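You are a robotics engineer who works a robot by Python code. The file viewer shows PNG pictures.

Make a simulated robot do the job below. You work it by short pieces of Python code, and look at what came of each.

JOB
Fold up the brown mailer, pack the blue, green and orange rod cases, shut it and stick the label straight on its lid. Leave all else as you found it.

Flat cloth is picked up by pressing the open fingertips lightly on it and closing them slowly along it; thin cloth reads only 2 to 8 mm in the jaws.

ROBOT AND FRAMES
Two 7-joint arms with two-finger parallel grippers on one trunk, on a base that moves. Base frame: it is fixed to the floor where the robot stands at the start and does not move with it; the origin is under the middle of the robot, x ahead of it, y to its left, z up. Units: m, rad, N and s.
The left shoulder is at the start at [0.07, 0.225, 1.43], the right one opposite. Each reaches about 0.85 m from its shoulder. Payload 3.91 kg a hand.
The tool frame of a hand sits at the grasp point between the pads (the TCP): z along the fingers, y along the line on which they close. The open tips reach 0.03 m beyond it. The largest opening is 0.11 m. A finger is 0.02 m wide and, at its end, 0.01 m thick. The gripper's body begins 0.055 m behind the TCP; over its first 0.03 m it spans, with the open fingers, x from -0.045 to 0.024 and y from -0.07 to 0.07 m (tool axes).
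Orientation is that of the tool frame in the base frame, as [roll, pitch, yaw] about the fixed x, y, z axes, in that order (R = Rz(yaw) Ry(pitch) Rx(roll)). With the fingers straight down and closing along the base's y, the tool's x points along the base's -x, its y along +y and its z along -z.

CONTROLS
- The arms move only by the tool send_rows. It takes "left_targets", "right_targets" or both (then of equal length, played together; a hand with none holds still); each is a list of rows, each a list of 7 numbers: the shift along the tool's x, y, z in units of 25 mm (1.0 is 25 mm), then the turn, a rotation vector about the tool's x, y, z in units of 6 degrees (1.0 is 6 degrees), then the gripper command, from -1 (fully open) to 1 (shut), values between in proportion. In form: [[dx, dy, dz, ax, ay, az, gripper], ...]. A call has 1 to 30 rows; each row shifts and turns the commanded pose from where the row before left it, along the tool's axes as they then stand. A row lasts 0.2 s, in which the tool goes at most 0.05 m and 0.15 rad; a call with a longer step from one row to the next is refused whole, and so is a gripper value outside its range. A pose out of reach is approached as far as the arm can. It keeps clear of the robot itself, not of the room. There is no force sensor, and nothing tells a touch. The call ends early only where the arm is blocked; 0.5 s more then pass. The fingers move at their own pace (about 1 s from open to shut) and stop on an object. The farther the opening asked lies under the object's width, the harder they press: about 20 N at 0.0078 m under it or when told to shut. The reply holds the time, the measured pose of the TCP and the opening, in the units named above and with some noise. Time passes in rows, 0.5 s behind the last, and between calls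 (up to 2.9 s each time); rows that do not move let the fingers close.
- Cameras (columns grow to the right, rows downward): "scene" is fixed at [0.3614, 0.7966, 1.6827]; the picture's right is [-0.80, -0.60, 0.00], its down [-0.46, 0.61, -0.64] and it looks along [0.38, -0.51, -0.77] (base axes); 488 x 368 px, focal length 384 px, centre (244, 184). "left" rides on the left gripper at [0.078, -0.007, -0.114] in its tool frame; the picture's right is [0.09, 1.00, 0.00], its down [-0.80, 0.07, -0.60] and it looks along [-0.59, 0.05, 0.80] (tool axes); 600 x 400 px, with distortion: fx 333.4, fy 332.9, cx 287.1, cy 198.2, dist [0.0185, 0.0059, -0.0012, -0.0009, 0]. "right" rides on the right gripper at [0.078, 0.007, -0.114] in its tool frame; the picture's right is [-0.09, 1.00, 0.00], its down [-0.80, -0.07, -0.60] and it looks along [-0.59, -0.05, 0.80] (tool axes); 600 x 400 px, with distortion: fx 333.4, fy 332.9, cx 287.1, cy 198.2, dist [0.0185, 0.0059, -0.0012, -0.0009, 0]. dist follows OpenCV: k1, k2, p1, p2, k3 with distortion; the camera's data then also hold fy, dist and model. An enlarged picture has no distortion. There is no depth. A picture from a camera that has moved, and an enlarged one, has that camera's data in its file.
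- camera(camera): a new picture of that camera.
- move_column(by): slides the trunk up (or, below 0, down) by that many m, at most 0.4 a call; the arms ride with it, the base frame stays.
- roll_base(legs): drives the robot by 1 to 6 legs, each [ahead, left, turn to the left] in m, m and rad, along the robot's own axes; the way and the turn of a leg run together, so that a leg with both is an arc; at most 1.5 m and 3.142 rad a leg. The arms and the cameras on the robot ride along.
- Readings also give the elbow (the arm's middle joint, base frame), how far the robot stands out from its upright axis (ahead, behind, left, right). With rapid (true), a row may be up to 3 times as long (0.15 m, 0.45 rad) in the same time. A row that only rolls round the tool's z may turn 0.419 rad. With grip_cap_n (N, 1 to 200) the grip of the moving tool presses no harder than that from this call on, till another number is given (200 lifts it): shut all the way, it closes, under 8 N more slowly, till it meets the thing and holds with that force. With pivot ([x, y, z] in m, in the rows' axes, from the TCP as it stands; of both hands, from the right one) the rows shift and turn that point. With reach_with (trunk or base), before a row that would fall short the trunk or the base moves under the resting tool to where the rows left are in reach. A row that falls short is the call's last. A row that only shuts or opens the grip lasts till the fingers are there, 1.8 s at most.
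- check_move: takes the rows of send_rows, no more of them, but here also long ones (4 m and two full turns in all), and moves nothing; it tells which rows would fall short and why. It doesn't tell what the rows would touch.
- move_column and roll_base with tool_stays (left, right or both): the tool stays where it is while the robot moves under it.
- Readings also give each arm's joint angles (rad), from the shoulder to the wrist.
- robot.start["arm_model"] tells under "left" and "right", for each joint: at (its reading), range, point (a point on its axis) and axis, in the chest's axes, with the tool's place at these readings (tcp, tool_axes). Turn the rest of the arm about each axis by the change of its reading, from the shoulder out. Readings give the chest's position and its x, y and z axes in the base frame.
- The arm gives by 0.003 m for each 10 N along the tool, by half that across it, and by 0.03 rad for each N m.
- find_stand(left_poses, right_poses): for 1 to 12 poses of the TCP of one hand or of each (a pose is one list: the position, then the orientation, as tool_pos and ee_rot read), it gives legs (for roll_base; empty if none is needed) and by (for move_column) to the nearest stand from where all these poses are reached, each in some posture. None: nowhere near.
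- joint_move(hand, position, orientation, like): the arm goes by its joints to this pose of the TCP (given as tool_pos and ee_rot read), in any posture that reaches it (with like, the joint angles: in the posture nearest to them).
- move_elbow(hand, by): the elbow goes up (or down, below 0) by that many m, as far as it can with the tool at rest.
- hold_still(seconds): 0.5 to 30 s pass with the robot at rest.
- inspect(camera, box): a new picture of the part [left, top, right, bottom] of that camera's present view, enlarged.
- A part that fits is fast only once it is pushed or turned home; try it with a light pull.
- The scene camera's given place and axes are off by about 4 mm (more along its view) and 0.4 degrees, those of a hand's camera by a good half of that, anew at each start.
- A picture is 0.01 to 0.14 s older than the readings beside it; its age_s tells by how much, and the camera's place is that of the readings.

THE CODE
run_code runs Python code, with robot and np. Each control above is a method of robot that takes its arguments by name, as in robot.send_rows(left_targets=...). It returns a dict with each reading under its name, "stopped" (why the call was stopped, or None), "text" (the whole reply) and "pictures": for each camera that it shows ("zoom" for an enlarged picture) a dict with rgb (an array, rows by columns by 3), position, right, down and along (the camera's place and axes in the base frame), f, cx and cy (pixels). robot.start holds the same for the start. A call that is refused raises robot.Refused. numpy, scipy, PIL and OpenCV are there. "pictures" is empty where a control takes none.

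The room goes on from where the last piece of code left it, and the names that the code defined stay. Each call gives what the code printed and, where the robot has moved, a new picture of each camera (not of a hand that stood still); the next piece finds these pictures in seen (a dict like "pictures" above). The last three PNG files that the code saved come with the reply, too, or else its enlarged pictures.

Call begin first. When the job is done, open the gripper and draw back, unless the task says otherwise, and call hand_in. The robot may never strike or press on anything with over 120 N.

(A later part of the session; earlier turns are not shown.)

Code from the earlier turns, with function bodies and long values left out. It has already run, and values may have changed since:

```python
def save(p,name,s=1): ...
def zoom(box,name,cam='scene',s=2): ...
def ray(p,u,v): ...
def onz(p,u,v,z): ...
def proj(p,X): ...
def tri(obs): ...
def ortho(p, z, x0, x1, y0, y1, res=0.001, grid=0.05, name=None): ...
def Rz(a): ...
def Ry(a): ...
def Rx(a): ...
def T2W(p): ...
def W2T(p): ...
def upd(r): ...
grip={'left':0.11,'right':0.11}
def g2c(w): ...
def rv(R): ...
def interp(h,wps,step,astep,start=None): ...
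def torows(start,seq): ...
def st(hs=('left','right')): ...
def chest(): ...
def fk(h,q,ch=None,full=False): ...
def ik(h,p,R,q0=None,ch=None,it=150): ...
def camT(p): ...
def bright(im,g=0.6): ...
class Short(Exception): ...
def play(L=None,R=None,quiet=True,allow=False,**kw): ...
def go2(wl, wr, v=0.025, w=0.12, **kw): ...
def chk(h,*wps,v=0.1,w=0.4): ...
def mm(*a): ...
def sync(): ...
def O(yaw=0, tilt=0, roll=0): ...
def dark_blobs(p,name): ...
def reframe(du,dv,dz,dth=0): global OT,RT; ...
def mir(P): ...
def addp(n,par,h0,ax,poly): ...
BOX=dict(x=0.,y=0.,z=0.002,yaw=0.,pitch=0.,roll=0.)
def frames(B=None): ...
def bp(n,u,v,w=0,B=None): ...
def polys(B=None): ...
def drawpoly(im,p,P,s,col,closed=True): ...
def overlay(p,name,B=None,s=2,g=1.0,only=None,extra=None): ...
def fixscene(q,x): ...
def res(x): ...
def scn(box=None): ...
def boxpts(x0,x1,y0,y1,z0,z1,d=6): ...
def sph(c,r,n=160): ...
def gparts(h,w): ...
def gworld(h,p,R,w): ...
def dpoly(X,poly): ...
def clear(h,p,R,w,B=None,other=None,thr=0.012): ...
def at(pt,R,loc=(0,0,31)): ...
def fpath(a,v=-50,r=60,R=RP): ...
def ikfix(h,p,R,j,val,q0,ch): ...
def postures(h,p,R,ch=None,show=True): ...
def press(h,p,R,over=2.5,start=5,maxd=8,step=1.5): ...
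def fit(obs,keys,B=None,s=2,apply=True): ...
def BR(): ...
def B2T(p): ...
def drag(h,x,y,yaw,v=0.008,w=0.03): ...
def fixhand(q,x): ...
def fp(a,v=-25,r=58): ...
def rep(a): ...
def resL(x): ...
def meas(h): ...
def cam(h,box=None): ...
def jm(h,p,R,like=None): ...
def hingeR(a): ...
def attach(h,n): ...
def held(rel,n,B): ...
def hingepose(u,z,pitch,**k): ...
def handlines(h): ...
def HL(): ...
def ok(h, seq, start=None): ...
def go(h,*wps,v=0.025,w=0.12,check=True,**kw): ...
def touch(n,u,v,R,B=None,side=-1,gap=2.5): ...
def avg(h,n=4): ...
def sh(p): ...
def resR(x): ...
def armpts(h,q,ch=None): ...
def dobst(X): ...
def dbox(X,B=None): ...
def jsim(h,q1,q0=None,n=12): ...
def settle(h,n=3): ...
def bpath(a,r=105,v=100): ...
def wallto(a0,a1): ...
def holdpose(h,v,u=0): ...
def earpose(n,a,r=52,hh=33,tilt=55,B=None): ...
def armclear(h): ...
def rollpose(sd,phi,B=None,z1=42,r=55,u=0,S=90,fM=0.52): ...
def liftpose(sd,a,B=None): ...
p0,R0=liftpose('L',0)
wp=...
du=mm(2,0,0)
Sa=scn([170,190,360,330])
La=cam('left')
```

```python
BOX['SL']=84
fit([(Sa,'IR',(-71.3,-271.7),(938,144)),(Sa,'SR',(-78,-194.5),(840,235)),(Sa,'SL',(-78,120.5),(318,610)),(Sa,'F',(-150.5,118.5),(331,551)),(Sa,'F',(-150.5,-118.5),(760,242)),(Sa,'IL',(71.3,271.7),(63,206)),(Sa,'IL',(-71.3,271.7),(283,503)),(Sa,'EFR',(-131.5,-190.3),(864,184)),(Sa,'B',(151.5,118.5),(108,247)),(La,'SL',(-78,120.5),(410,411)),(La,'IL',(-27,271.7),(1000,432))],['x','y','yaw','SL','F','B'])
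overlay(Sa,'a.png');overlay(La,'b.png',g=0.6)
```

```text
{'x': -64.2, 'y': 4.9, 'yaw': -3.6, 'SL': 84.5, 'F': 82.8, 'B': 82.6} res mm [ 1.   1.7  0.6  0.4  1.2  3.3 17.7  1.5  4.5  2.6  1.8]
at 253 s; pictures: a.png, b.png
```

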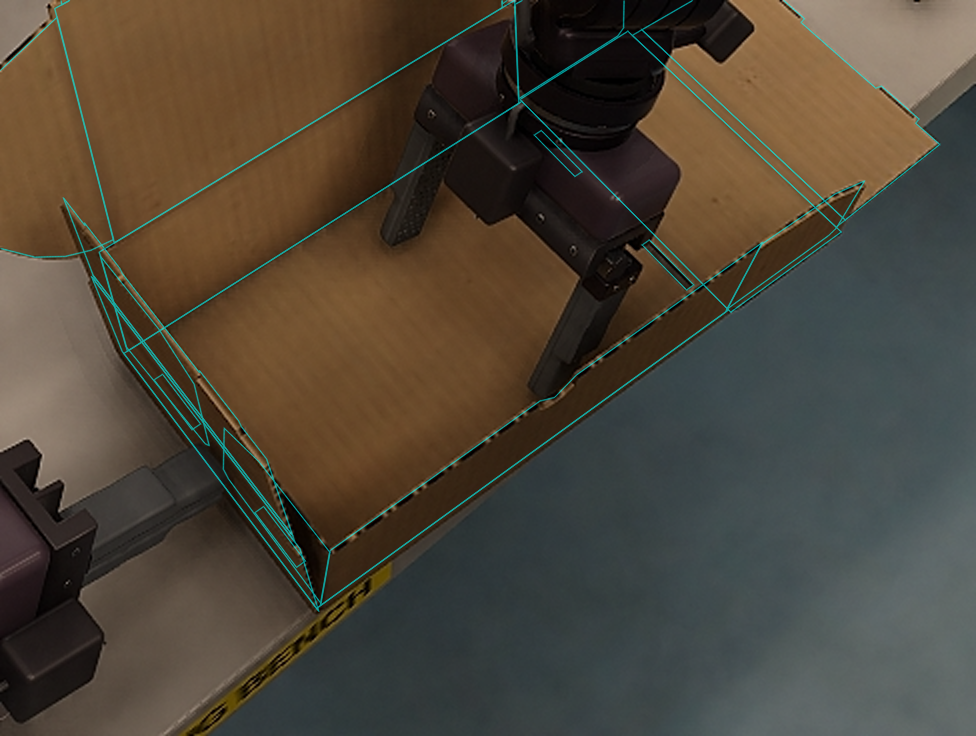

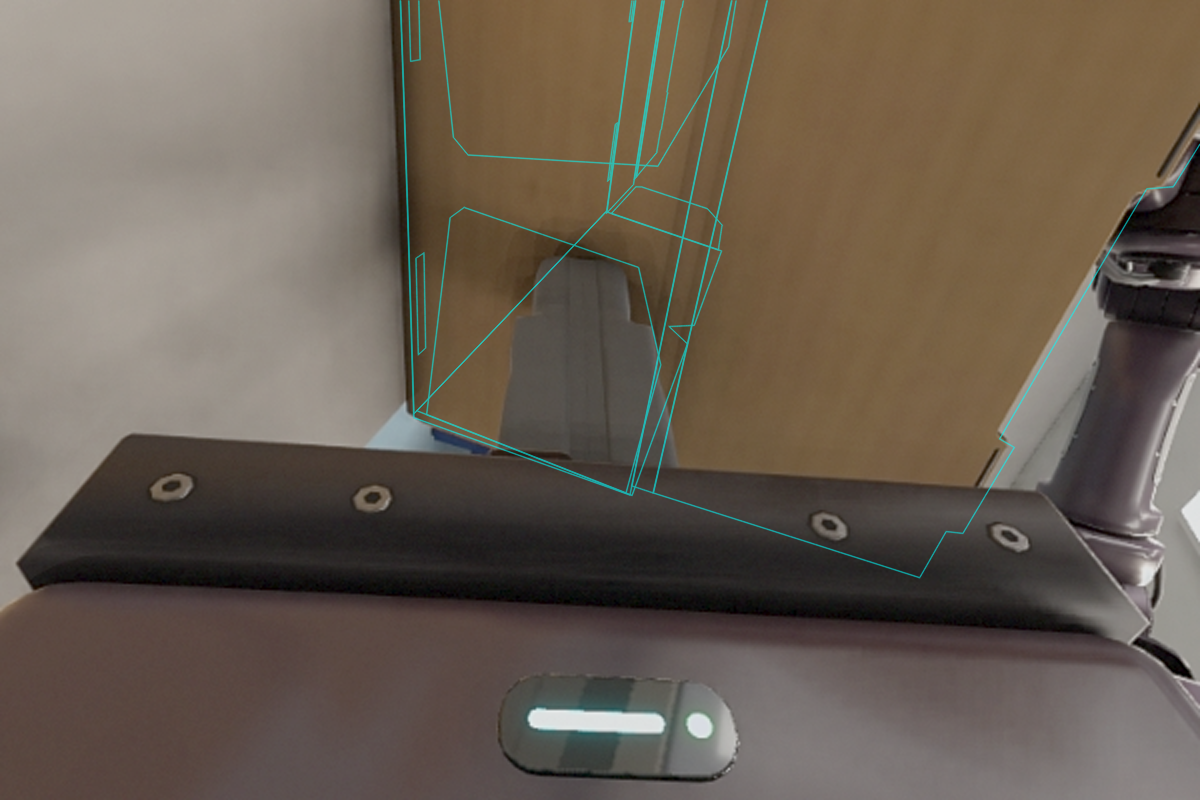

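```python
def rp(sd,phi,bias=2.0,**k):
    s=1 if sd=='L' else -1
    p,R,w,B=rollpose(sd,phi,**k); return p+BR()@mm(0,-s*bias,0),R,w
p,R,w=rp('L',10); y=R[:,1]*(1 if R[2,1]>0 else -1)
low=p-y*w/2
print(clear('left',low+y*0.028,R,0.0))
go('left',(low+y*0.026,R,0.0),v=0.01,w=0.08); go('left',(None,None,0.05))
go('left',(low+y*0.036,R,0.07)); go('left',(p,R,w)); st()
overlay(scn([170,190,360,330]),'a.png',rollpose('L',10)[3],extra=HL())
for ph in (20,30,40,50,60,70,80,90): go('left',rp('L',ph),check=False)
st()
overlay(scn([170,190,360,330]),'b.png',rollpose('L',90)[3],extra=HL()); overlay(cam('left'),'c.png',rollpose('L',90)[3],g=0.6)
```

```text
{'f/SL': 0.0, 'f/ML': 0.5, 'f/IL': 0.6, 'f/EFL': 2.0, 'f/EBL': 2.1, 'body/table': 11.9}
left p [-57.3 151.3  92. ] err [-1.3 -0.1 -2.4] rot err [0.1 0.2 0. ] open 0.0933 q [ 0.98  0.97 -1.63  1.34 -0.18  1.15 -0.81]
right p [-68.2 -30.6  32.4] err [3.8 0.6 5.8] rot err [ 0.3 -0.1 -0.5] open 0.0946 q [ 1.53  0.44 -2.03  1.59 -0.76  0.09  1.16]
left p [-65.6 112.9  88. ] err [-1.6  1.9 -1.7] rot err [-0.2  0.2 -0. ] open 0.0879 q [ 1.37  1.   -1.76  1.87 -0.71  0.05 -0.76]
right p [-68.3 -30.6  32.4] err [3.7 0.6 5.8] rot err [ 0.3 -0.1 -0.5] open 0.0946 q [ 1.52  0.43 -2.04  1.58 -0.76  0.09  1.16]
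at 265 s; pictures: scene, left, a.png, b.png, c.png
```

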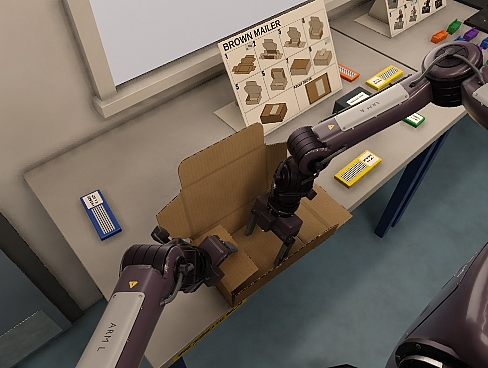

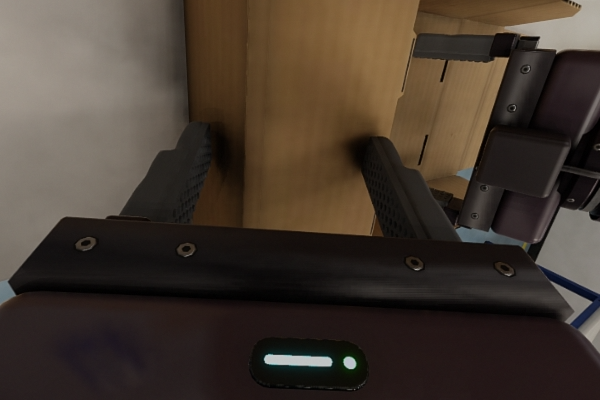

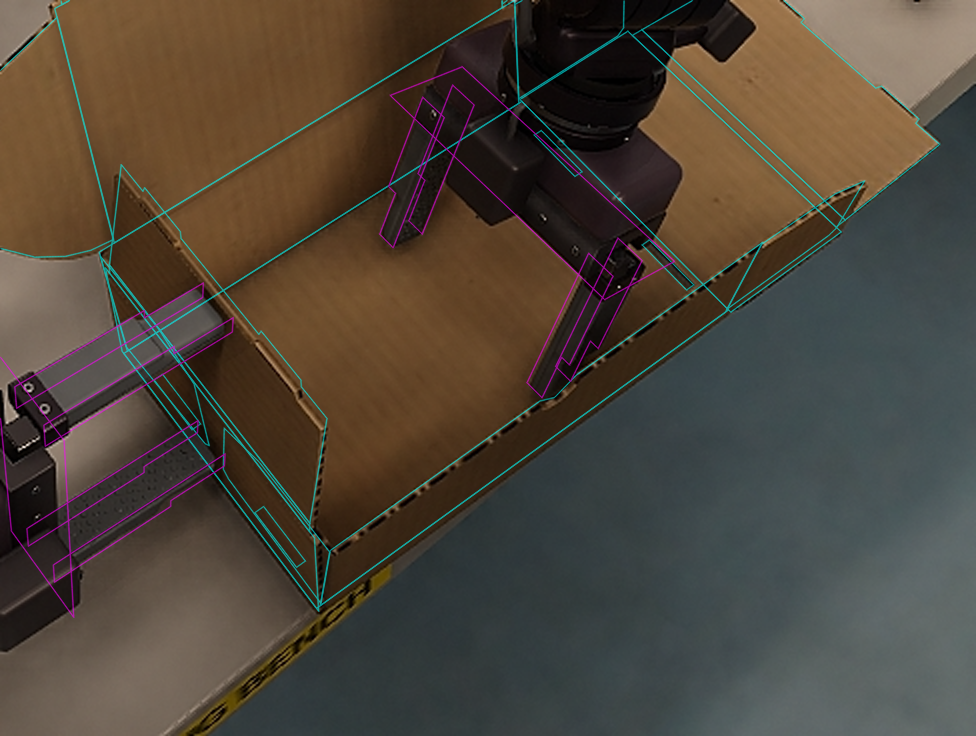

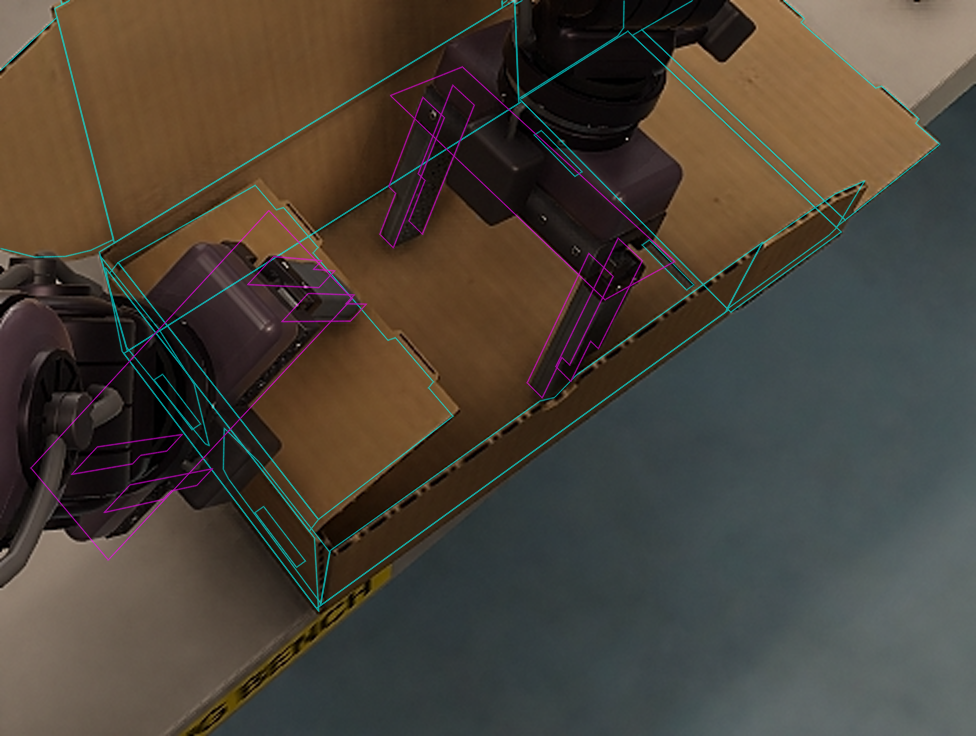

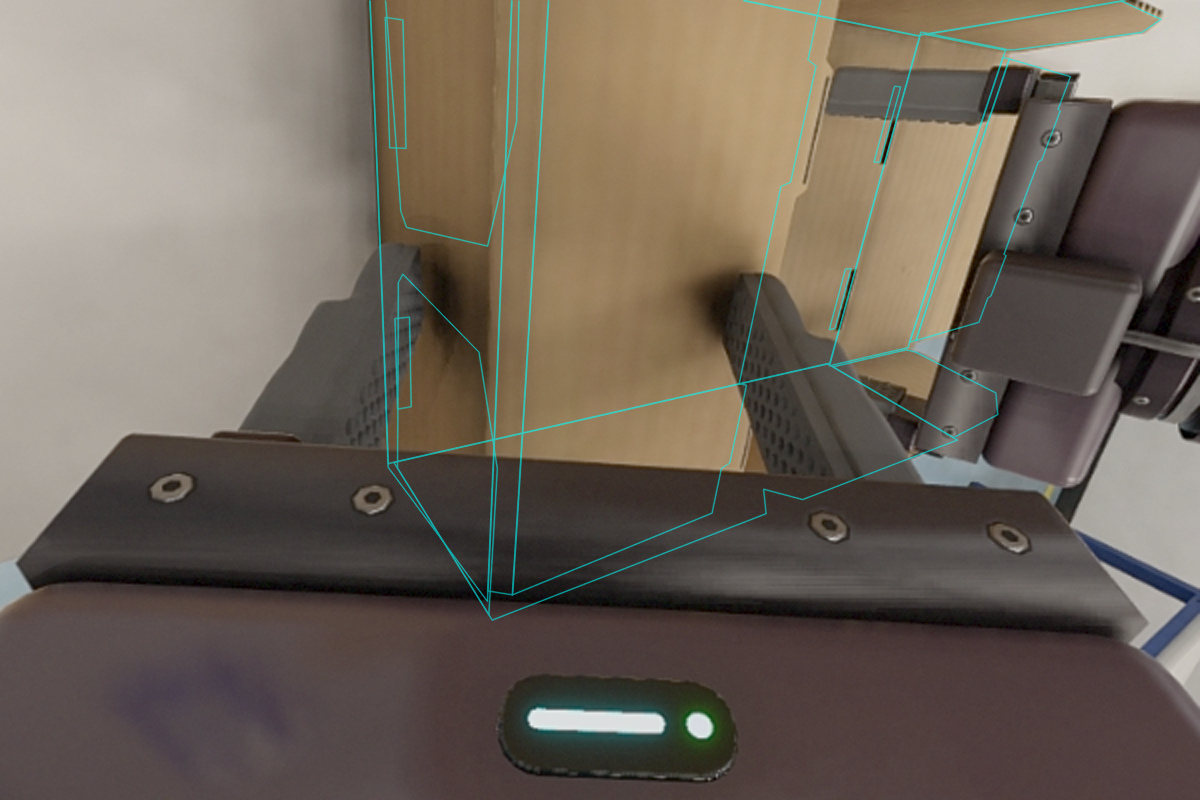

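```python
upd(robot.hold_still(seconds=1.0)); st(['left']); print(grip)
overlay(cam('left'),'c.png',rollpose('L',90)[3],g=0.6)
```

```text
left p [-65.4 112.7  88.2] err [-1.4  1.6 -1.5] rot err [-0.2  0.2 -0. ] open 0.0741 q [ 1.37  1.   -1.76  1.86 -0.71  0.05 -0.76]
{'left': np.float64(0.07342120556083588), 'right': 0.095}
at 266 s; pictures: scene, c.png
```

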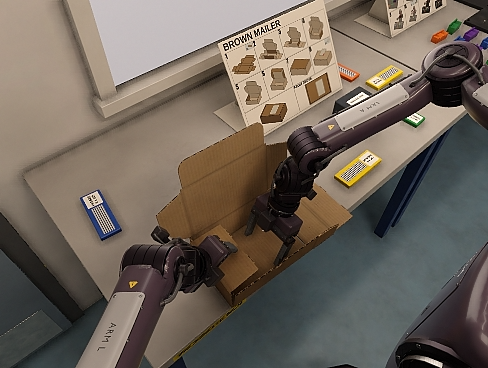

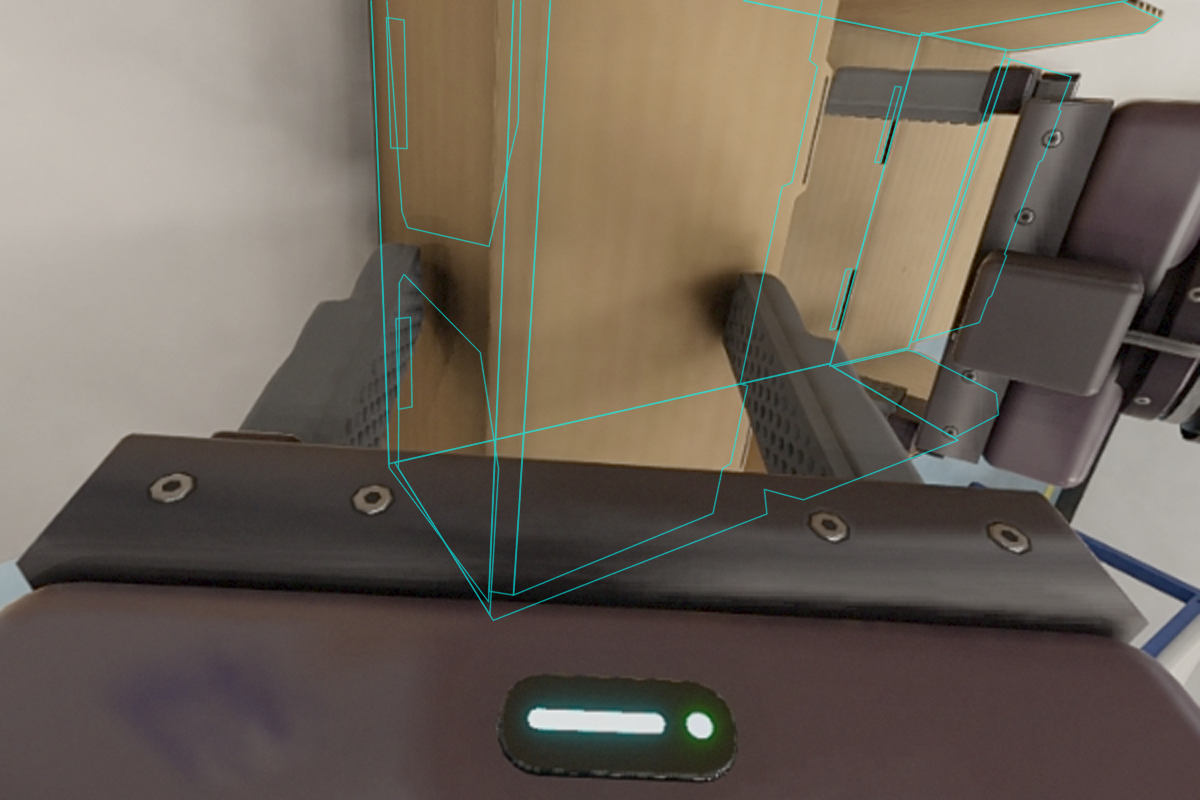

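```python
def step(h,p,R,w,wait=3):
    s=interp(h,[(p,R,w)],0.006,0.05); s+= [s[-1]]*wait
    play(**{('L' if h=='left' else 'R'):s})
for ph in (100,110,120,130): step('left',*rp('L',ph))
st(['left'])
overlay(cam('left'),'a.png',rollpose('L',130)[3],g=0.6)
def clamp(sd,w,z,u=0,out=122.3):
    s=1 if sd=='L' else -1
    R=BR()@np.stack([[1.,0,0],[0,-1,0],[0,0,-1]],1)@Ry(np.radians(12))
    return at(B2T(mm(u,s*(out-w/2),z)),R),R,w/1000
print(rp('L',130)[0],clamp('L',52,42)[0],np.degrees(rv(rp('L',130)[1]@clamp('L',52,42)[1].T)))
for w,z in((44,36),(34,31),(24,28)): step('left',*clamp('L',w,z))
st(['left'])
overlay(cam('left'),'b.png',rollpose('L',163)[3],g=0.6); overlay(scn([170,190,360,330]),'c.png',rollpose('L',163)[3])
```

```text
left p [-64.8 100.7  74.4] err [-0.2  0.1 -0.9] rot err [ 0.1 -0.   0.2] open 0.0524 q [ 1.5   0.6  -1.84  1.79 -1.16 -0.31 -0.47]
[-0.0646  0.1006  0.0753] [-0.0646  0.1014  0.0723] [-1.1367  0.0717 -0.    ]
left p [-64.7 113.5  56. ] err [-1.  -1.8 -2.3] rot err [0.1 0.1 0.1] open 0.025 q [ 1.47  0.62 -1.87  1.77 -1.13 -0.34 -0.52]
at 276 s; pictures: scene, left, a.png, b.png, c.png
```

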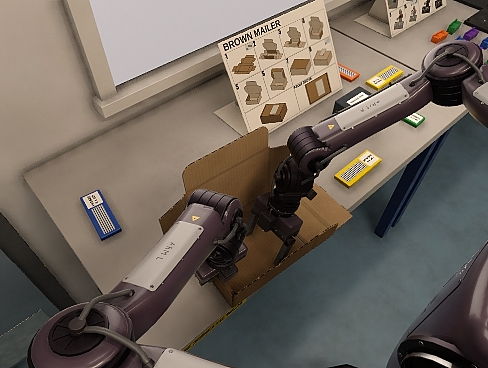

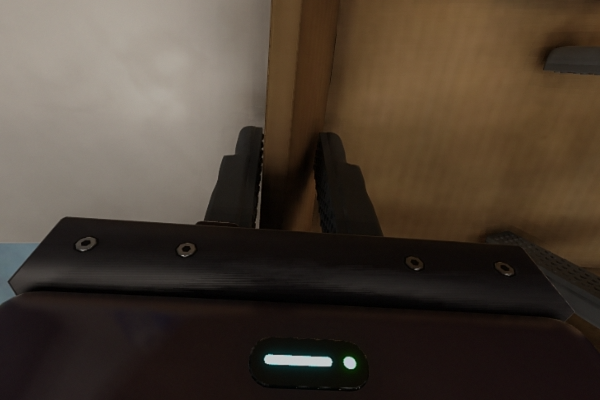

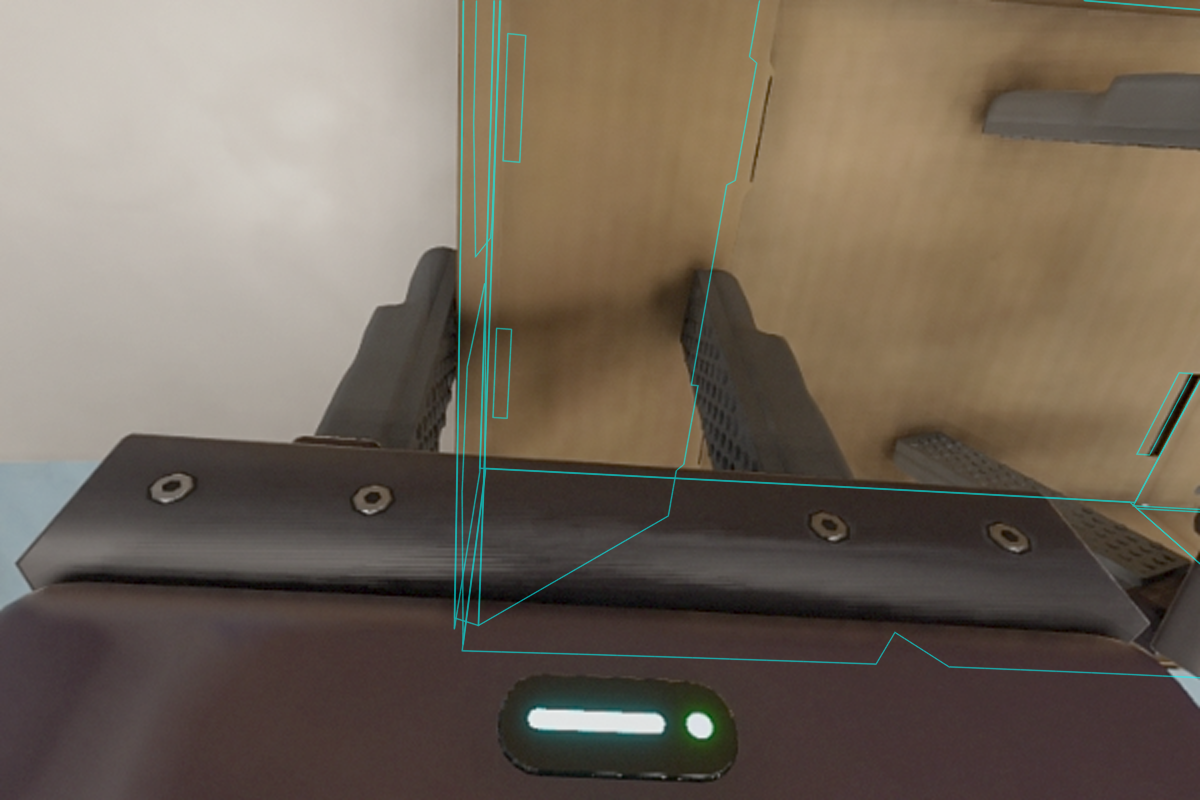

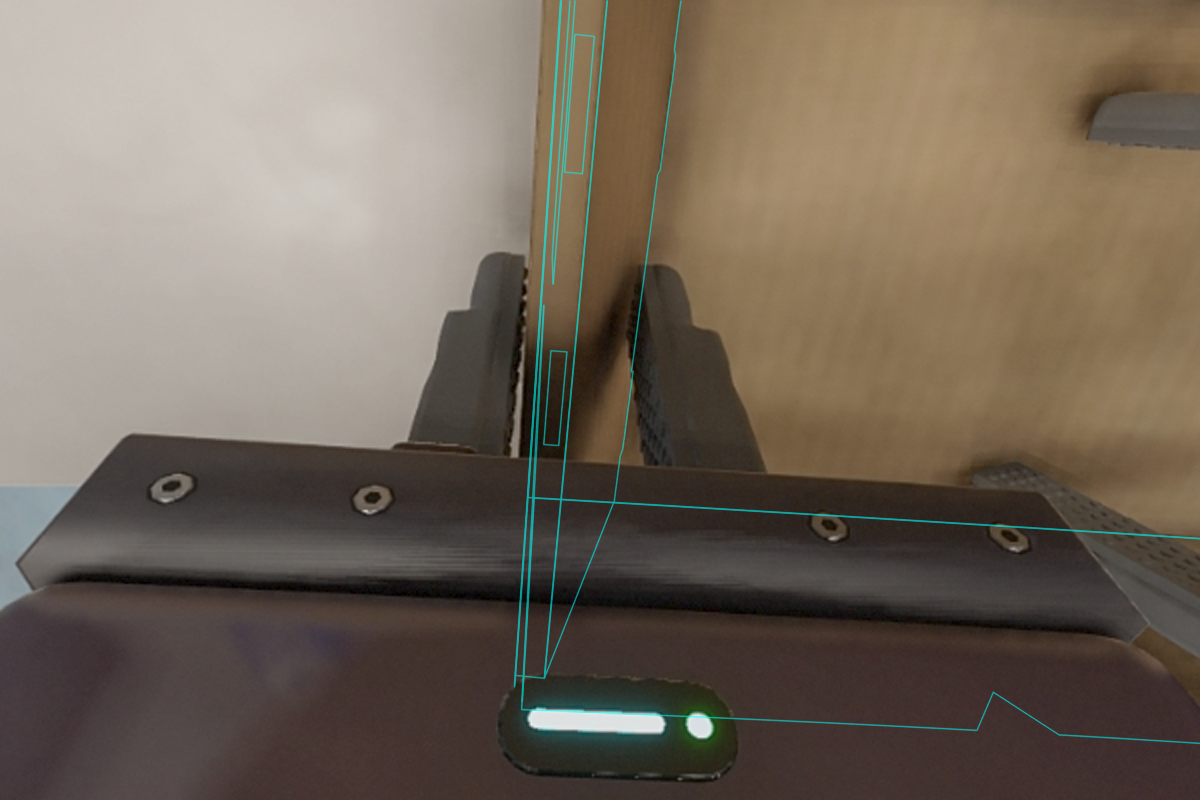

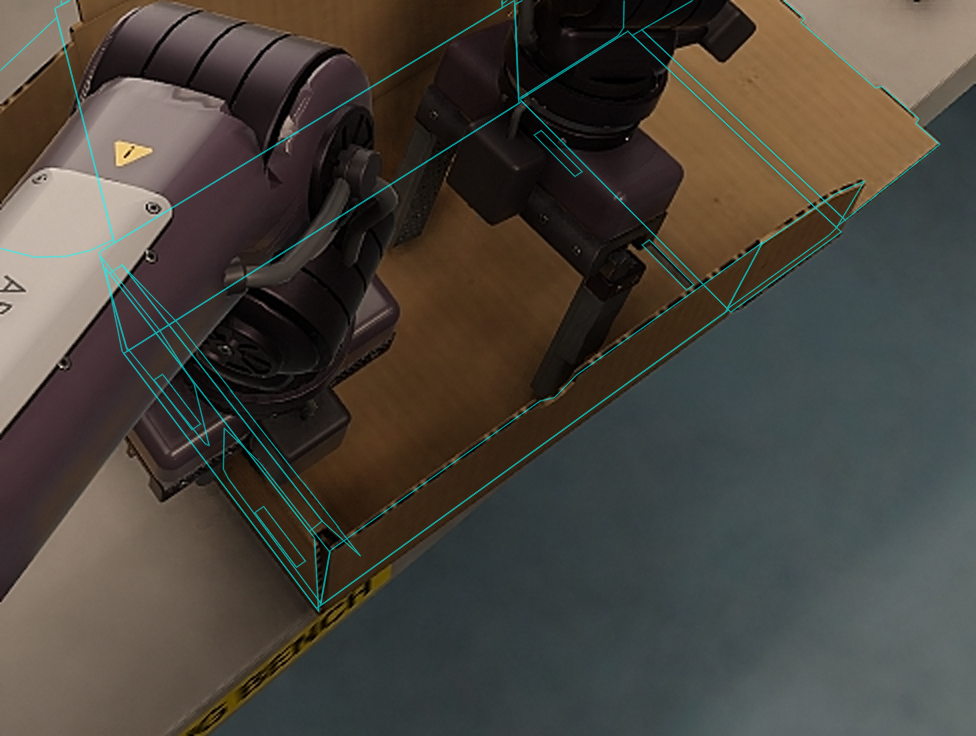

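```python
step('left',*clamp('L',17,27,out=123)); st(['left'])
step('left',*clamp('L',11,27,out=123.5)); st(['left'])
go('left',(None,None,0.0)); upd(robot.hold_still(seconds=0.5)); st()
save(bright(cam('left')['rgb'],0.6),'a.png',2)
save(bright(cam('right',[200,130,420,260])['rgb'],0.6),'b.png',2)
```

```text
left p [-63.6 115.6  56.1] err [-0.2 -4.  -1.2] rot err [-1.   0.3  0.1] open 0.0222 q [ 1.47  0.64 -1.87  1.77 -1.11 -0.32 -0.53]
left p [-64.2 119.3  58.1] err [-1.  -3.8  0.8] rot err [-1.2  0.4  0.1] open 0.0181 q [ 1.47  0.65 -1.87  1.77 -1.11 -0.32 -0.54]
left p [-64.1 119.3  58.1] err [-0.9 -3.8  0.8] rot err [-1.2  0.4  0.1] open 0.018 q [ 1.47  0.65 -1.87  1.77 -1.11 -0.32 -0.54]
right p [-69.5 -29.2  34. ] err [2.5 2.  7.4] rot err [ 1.  -0.2 -0.4] open 0.0943 q [ 1.51  0.42 -2.04  1.57 -0.74  0.09  1.15]
at 279 s; pictures: scene, left, a.png, b.png
```

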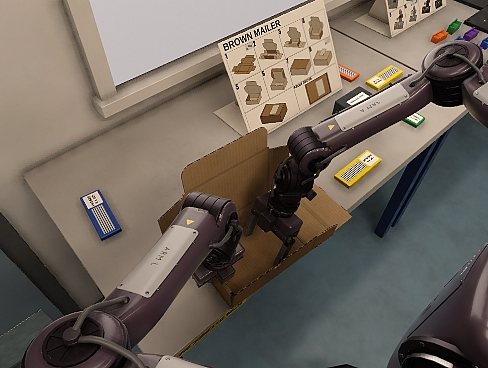

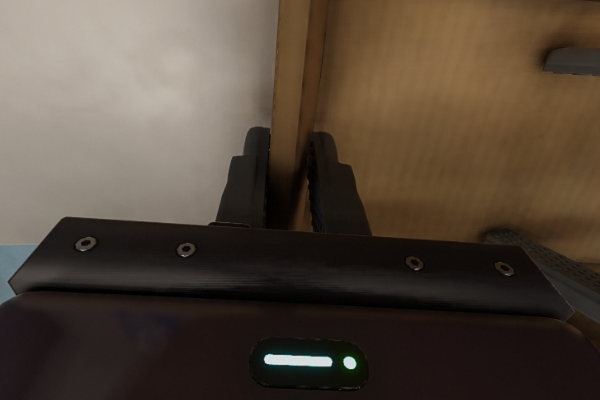

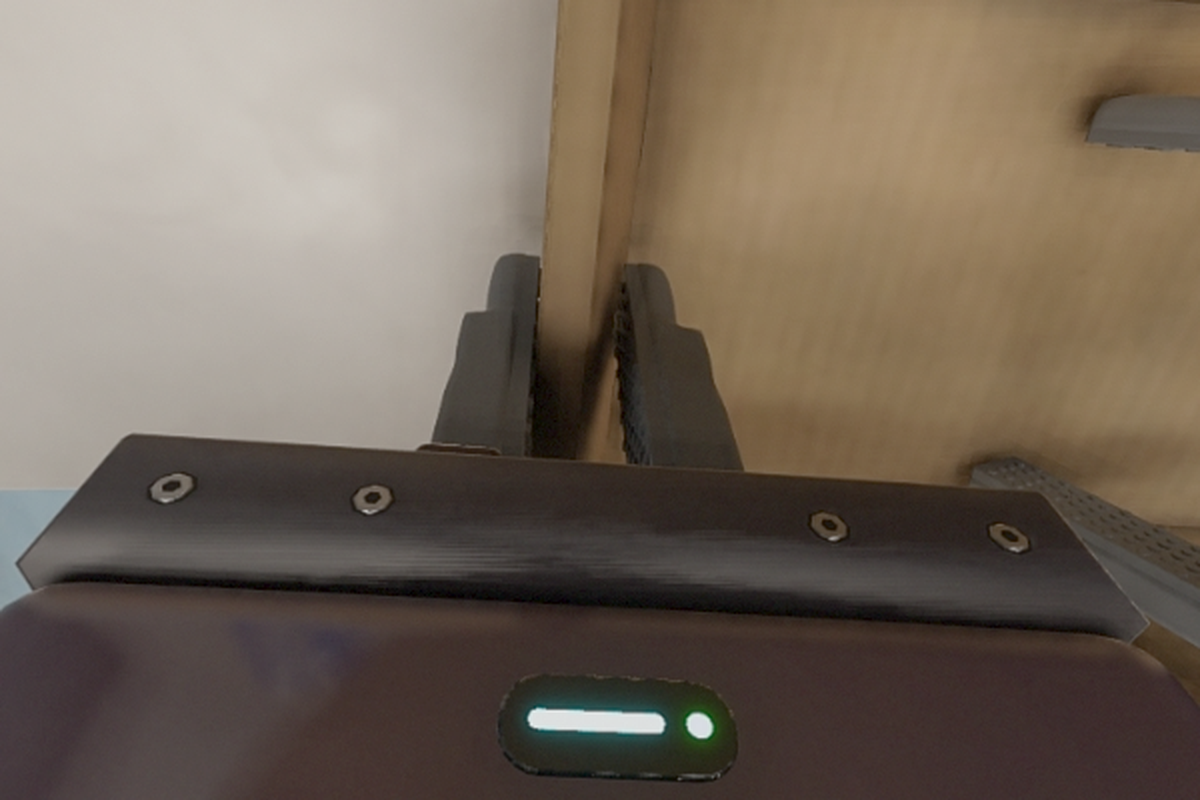

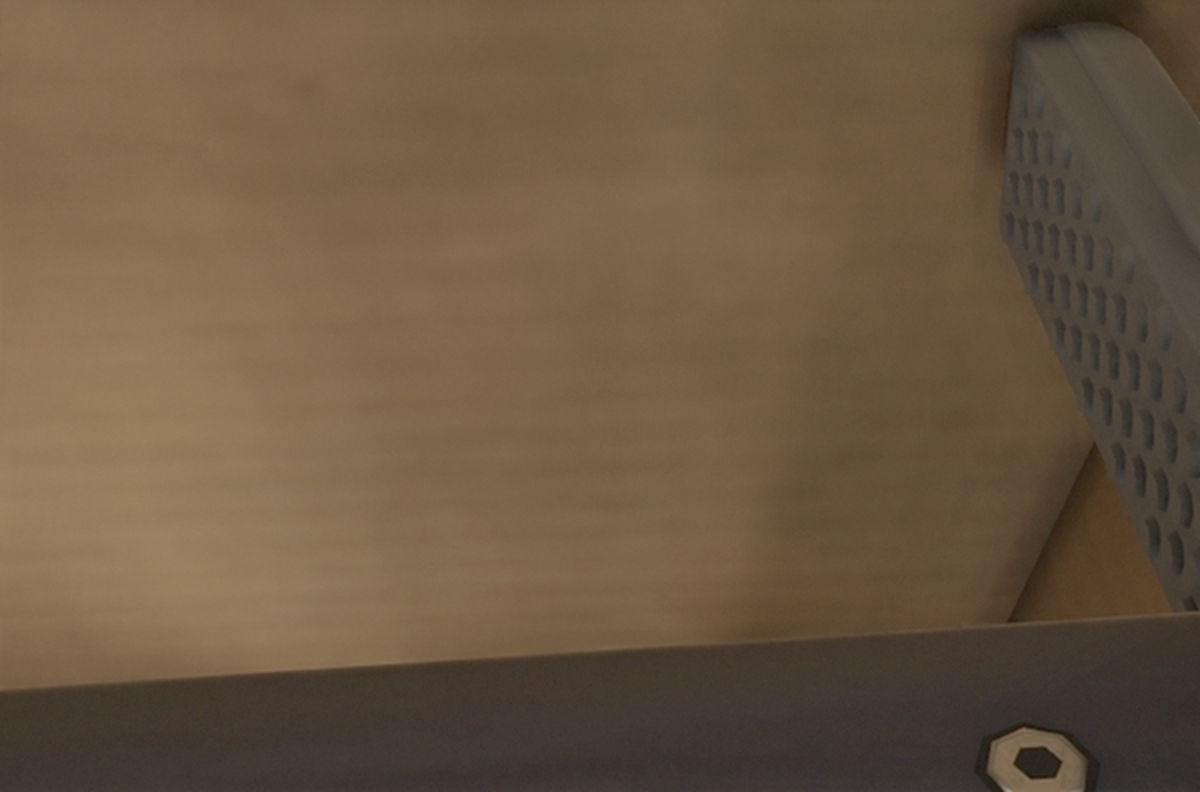

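```python
save(bright(scn([210,265,260,315])['rgb'],0.6),'a.png',2)
save(bright(cam('left',[240,0,400,130])['rgb'],0.6),'b.png',2)
```

```text
at 279 s; pictures: a.png, b.png
```

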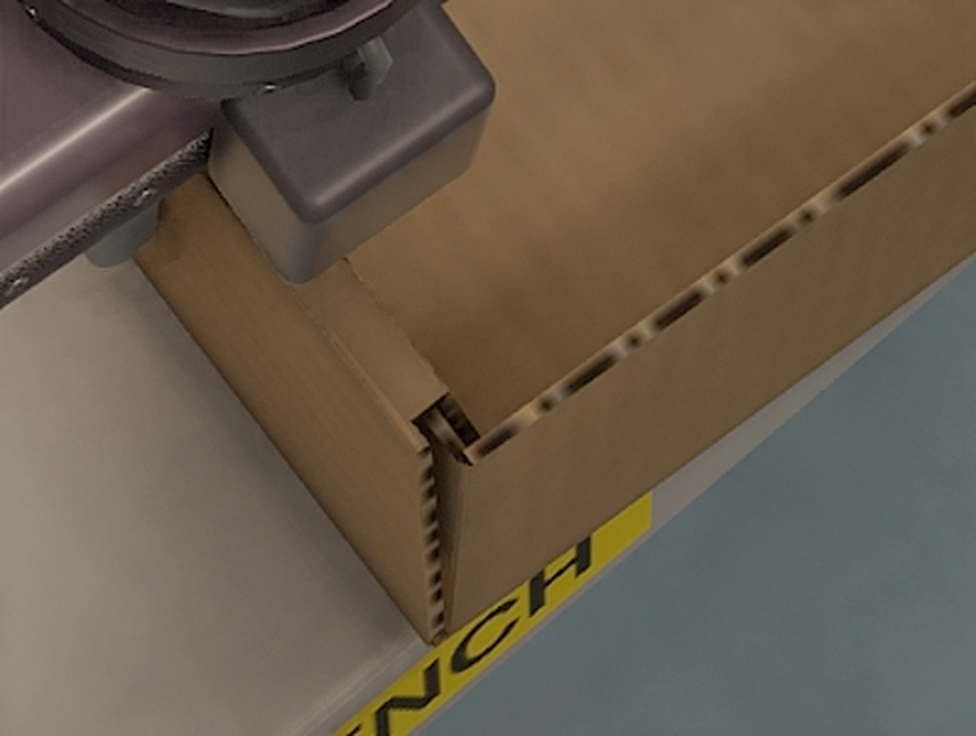

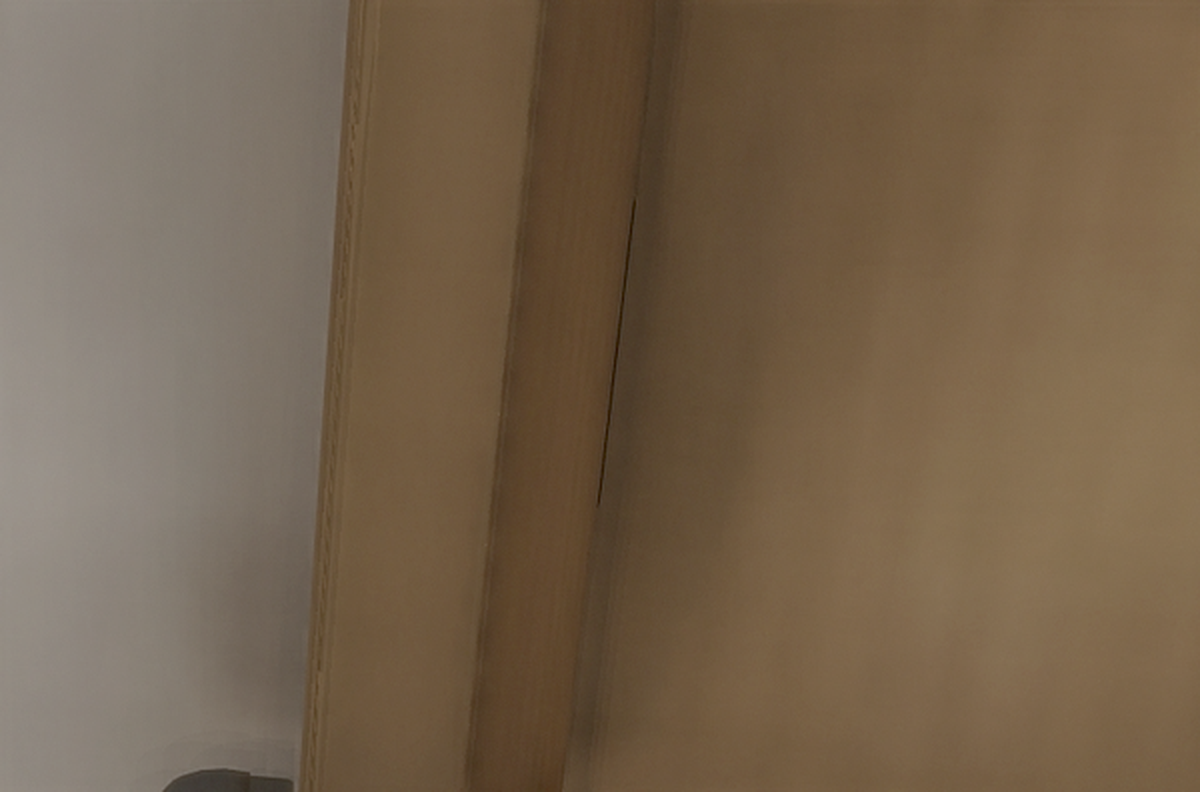

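```python
def clamp2(sd,w,z,tilt,out=123,u=0):
    # outer pad's tip edge at (out,z); tilt>0 lifts the inner finger
    s=1 if sd=='L' else -1
    R=BR()@Rx(np.radians(-s*tilt))@np.stack([[1.,0,0],[0,-1,0],[0,0,-1]],1)@Ry(np.radians(12))
    return at(B2T(mm(u,s*out,z)),R,(0,-s*w/2,31)),R,w/1000
p,R,w=clamp2('L',20,12,5); print(R[:,2],(p+R@mm(0,10,31))*1000,(p+R@mm(0,-10,31))*1000)
step('left',*clamp2('L',30,27,0)); step('left',*clamp2('L',34,13,-3)); st(['left'])
step('left',*clamp2('L',26,13,-3)); st(['left'])
for tilt,w in((-1,21),(2,18),(5,15),(7,12)):
    p,R,_=clamp2('L',w,13,tilt); step('left',p,R,0.0 if w<20 else 0.018); st(['left'])
save(bright(cam('left',[240,0,400,130])['rgb'],0.6),'b.png',2)
```

```text
[ 0.2021 -0.0982 -0.9744] [-57.7324 107.7606  13.7431] [-56.4773 127.6449  12.    ]
left p [-64.1 110.7  42.5] err [0.  1.2 0.1] rot err [ 0.1  0.3 -0.2] open 0.0349 q [ 1.45  0.55 -1.88  1.71 -1.16 -0.36 -0.5 ]
left p [-64.5 114.4  41.5] err [-0.6  0.9 -1.1] rot err [-0.5  0.2 -0.2] open 0.0271 q [ 1.45  0.57 -1.89  1.72 -1.14 -0.37 -0.51]
left p [-63.2 116.3  42.8] err [ 0.4 -0.7 -0.3] rot err [-0.6  0.1 -0.2] open 0.0209 q [ 1.44  0.61 -1.88  1.74 -1.11 -0.35 -0.54]
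left p [-63.3 123.5  43.8] err [0.1 3.3 0.2] rot err [0.4 0.2 0.2] open 0.0106 q [ 1.44  0.65 -1.87  1.75 -1.08 -0.34 -0.57]
left p [-63.2 123.8  43.7] err [-0.   0.5 -0.2] rot err [2.2 0.  0.1] open 0.0113 q [ 1.43  0.67 -1.87  1.76 -1.05 -0.33 -0.59]
left p [-63.2 123.9  43.7] err [-0.1 -1.9 -0.1] rot err [ 2.2 -0.2  0.2] open 0.0133 q [ 1.43  0.7  -1.86  1.77 -1.02 -0.31 -0.61]
at 288 s; pictures: scene, left, b.png
```

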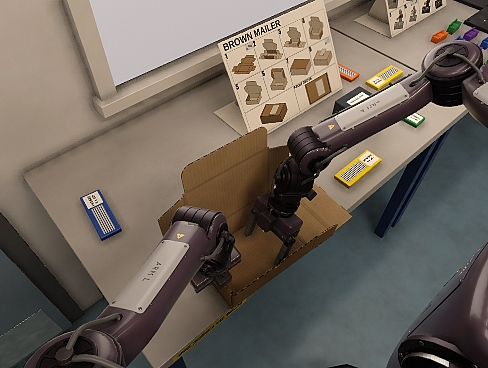

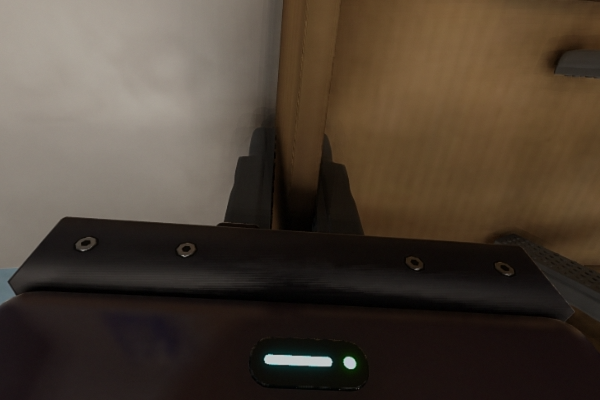

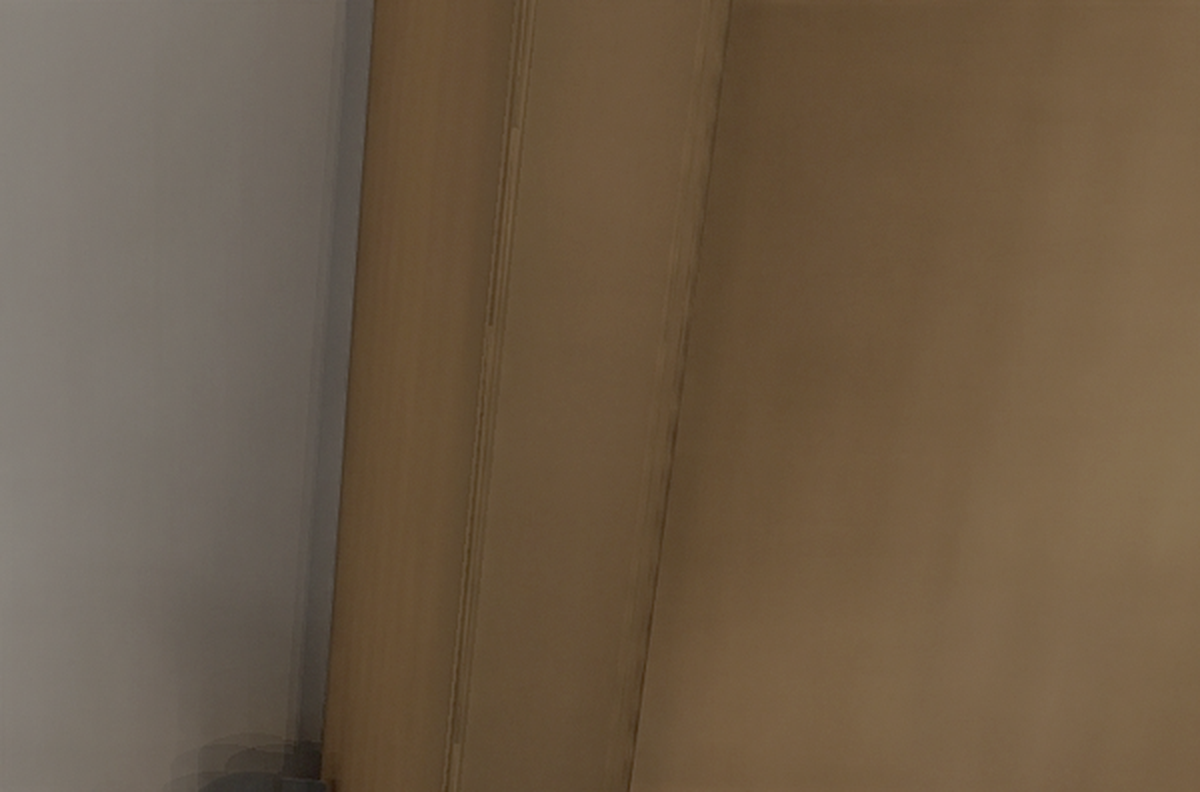

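```python
p,R,_=clamp2('L',10.5,13,1); step('left',p,R,0.0); st(['left'])
go('left',(None,None,0.035)); upd(robot.hold_still(seconds=0.5))
save(bright(cam('left')['rgb'],0.6),'a.png',2)
go('left',(p+mm(-15,0,85),))
go('left',(mm(-110,90,175),BR()@O(135,0)@np.eye(3)),) if False else None
save(bright(cam('left')['rgb'],0.6),'b.png',2); Sa=scn([170,190,360,330]); save(Sa,'c.png',2); st()
```

```text
left p [-63.2 123.6  43.9] err [0.  0.2 0.5] rot err [ 0.  -0.1  0.2] open 0.0096 q [ 1.44  0.65 -1.87  1.75 -1.09 -0.35 -0.56]
left p [-77.3 122.3 127.9] err [ 0.9 -1.  -0.5] rot err [0.  0.2 0.1] open 0.0345 q [ 1.62  0.7  -1.82  1.94 -1.26 -0.22 -0.41]
right p [-69.7 -29.7  34. ] err [2.3 1.5 7.4] rot err [ 0.6 -0.  -0.2] open 0.0943 q [ 1.52  0.43 -2.05  1.58 -0.74  0.09  1.16]
at 292 s; pictures: scene, left, a.png, b.png, c.png
```

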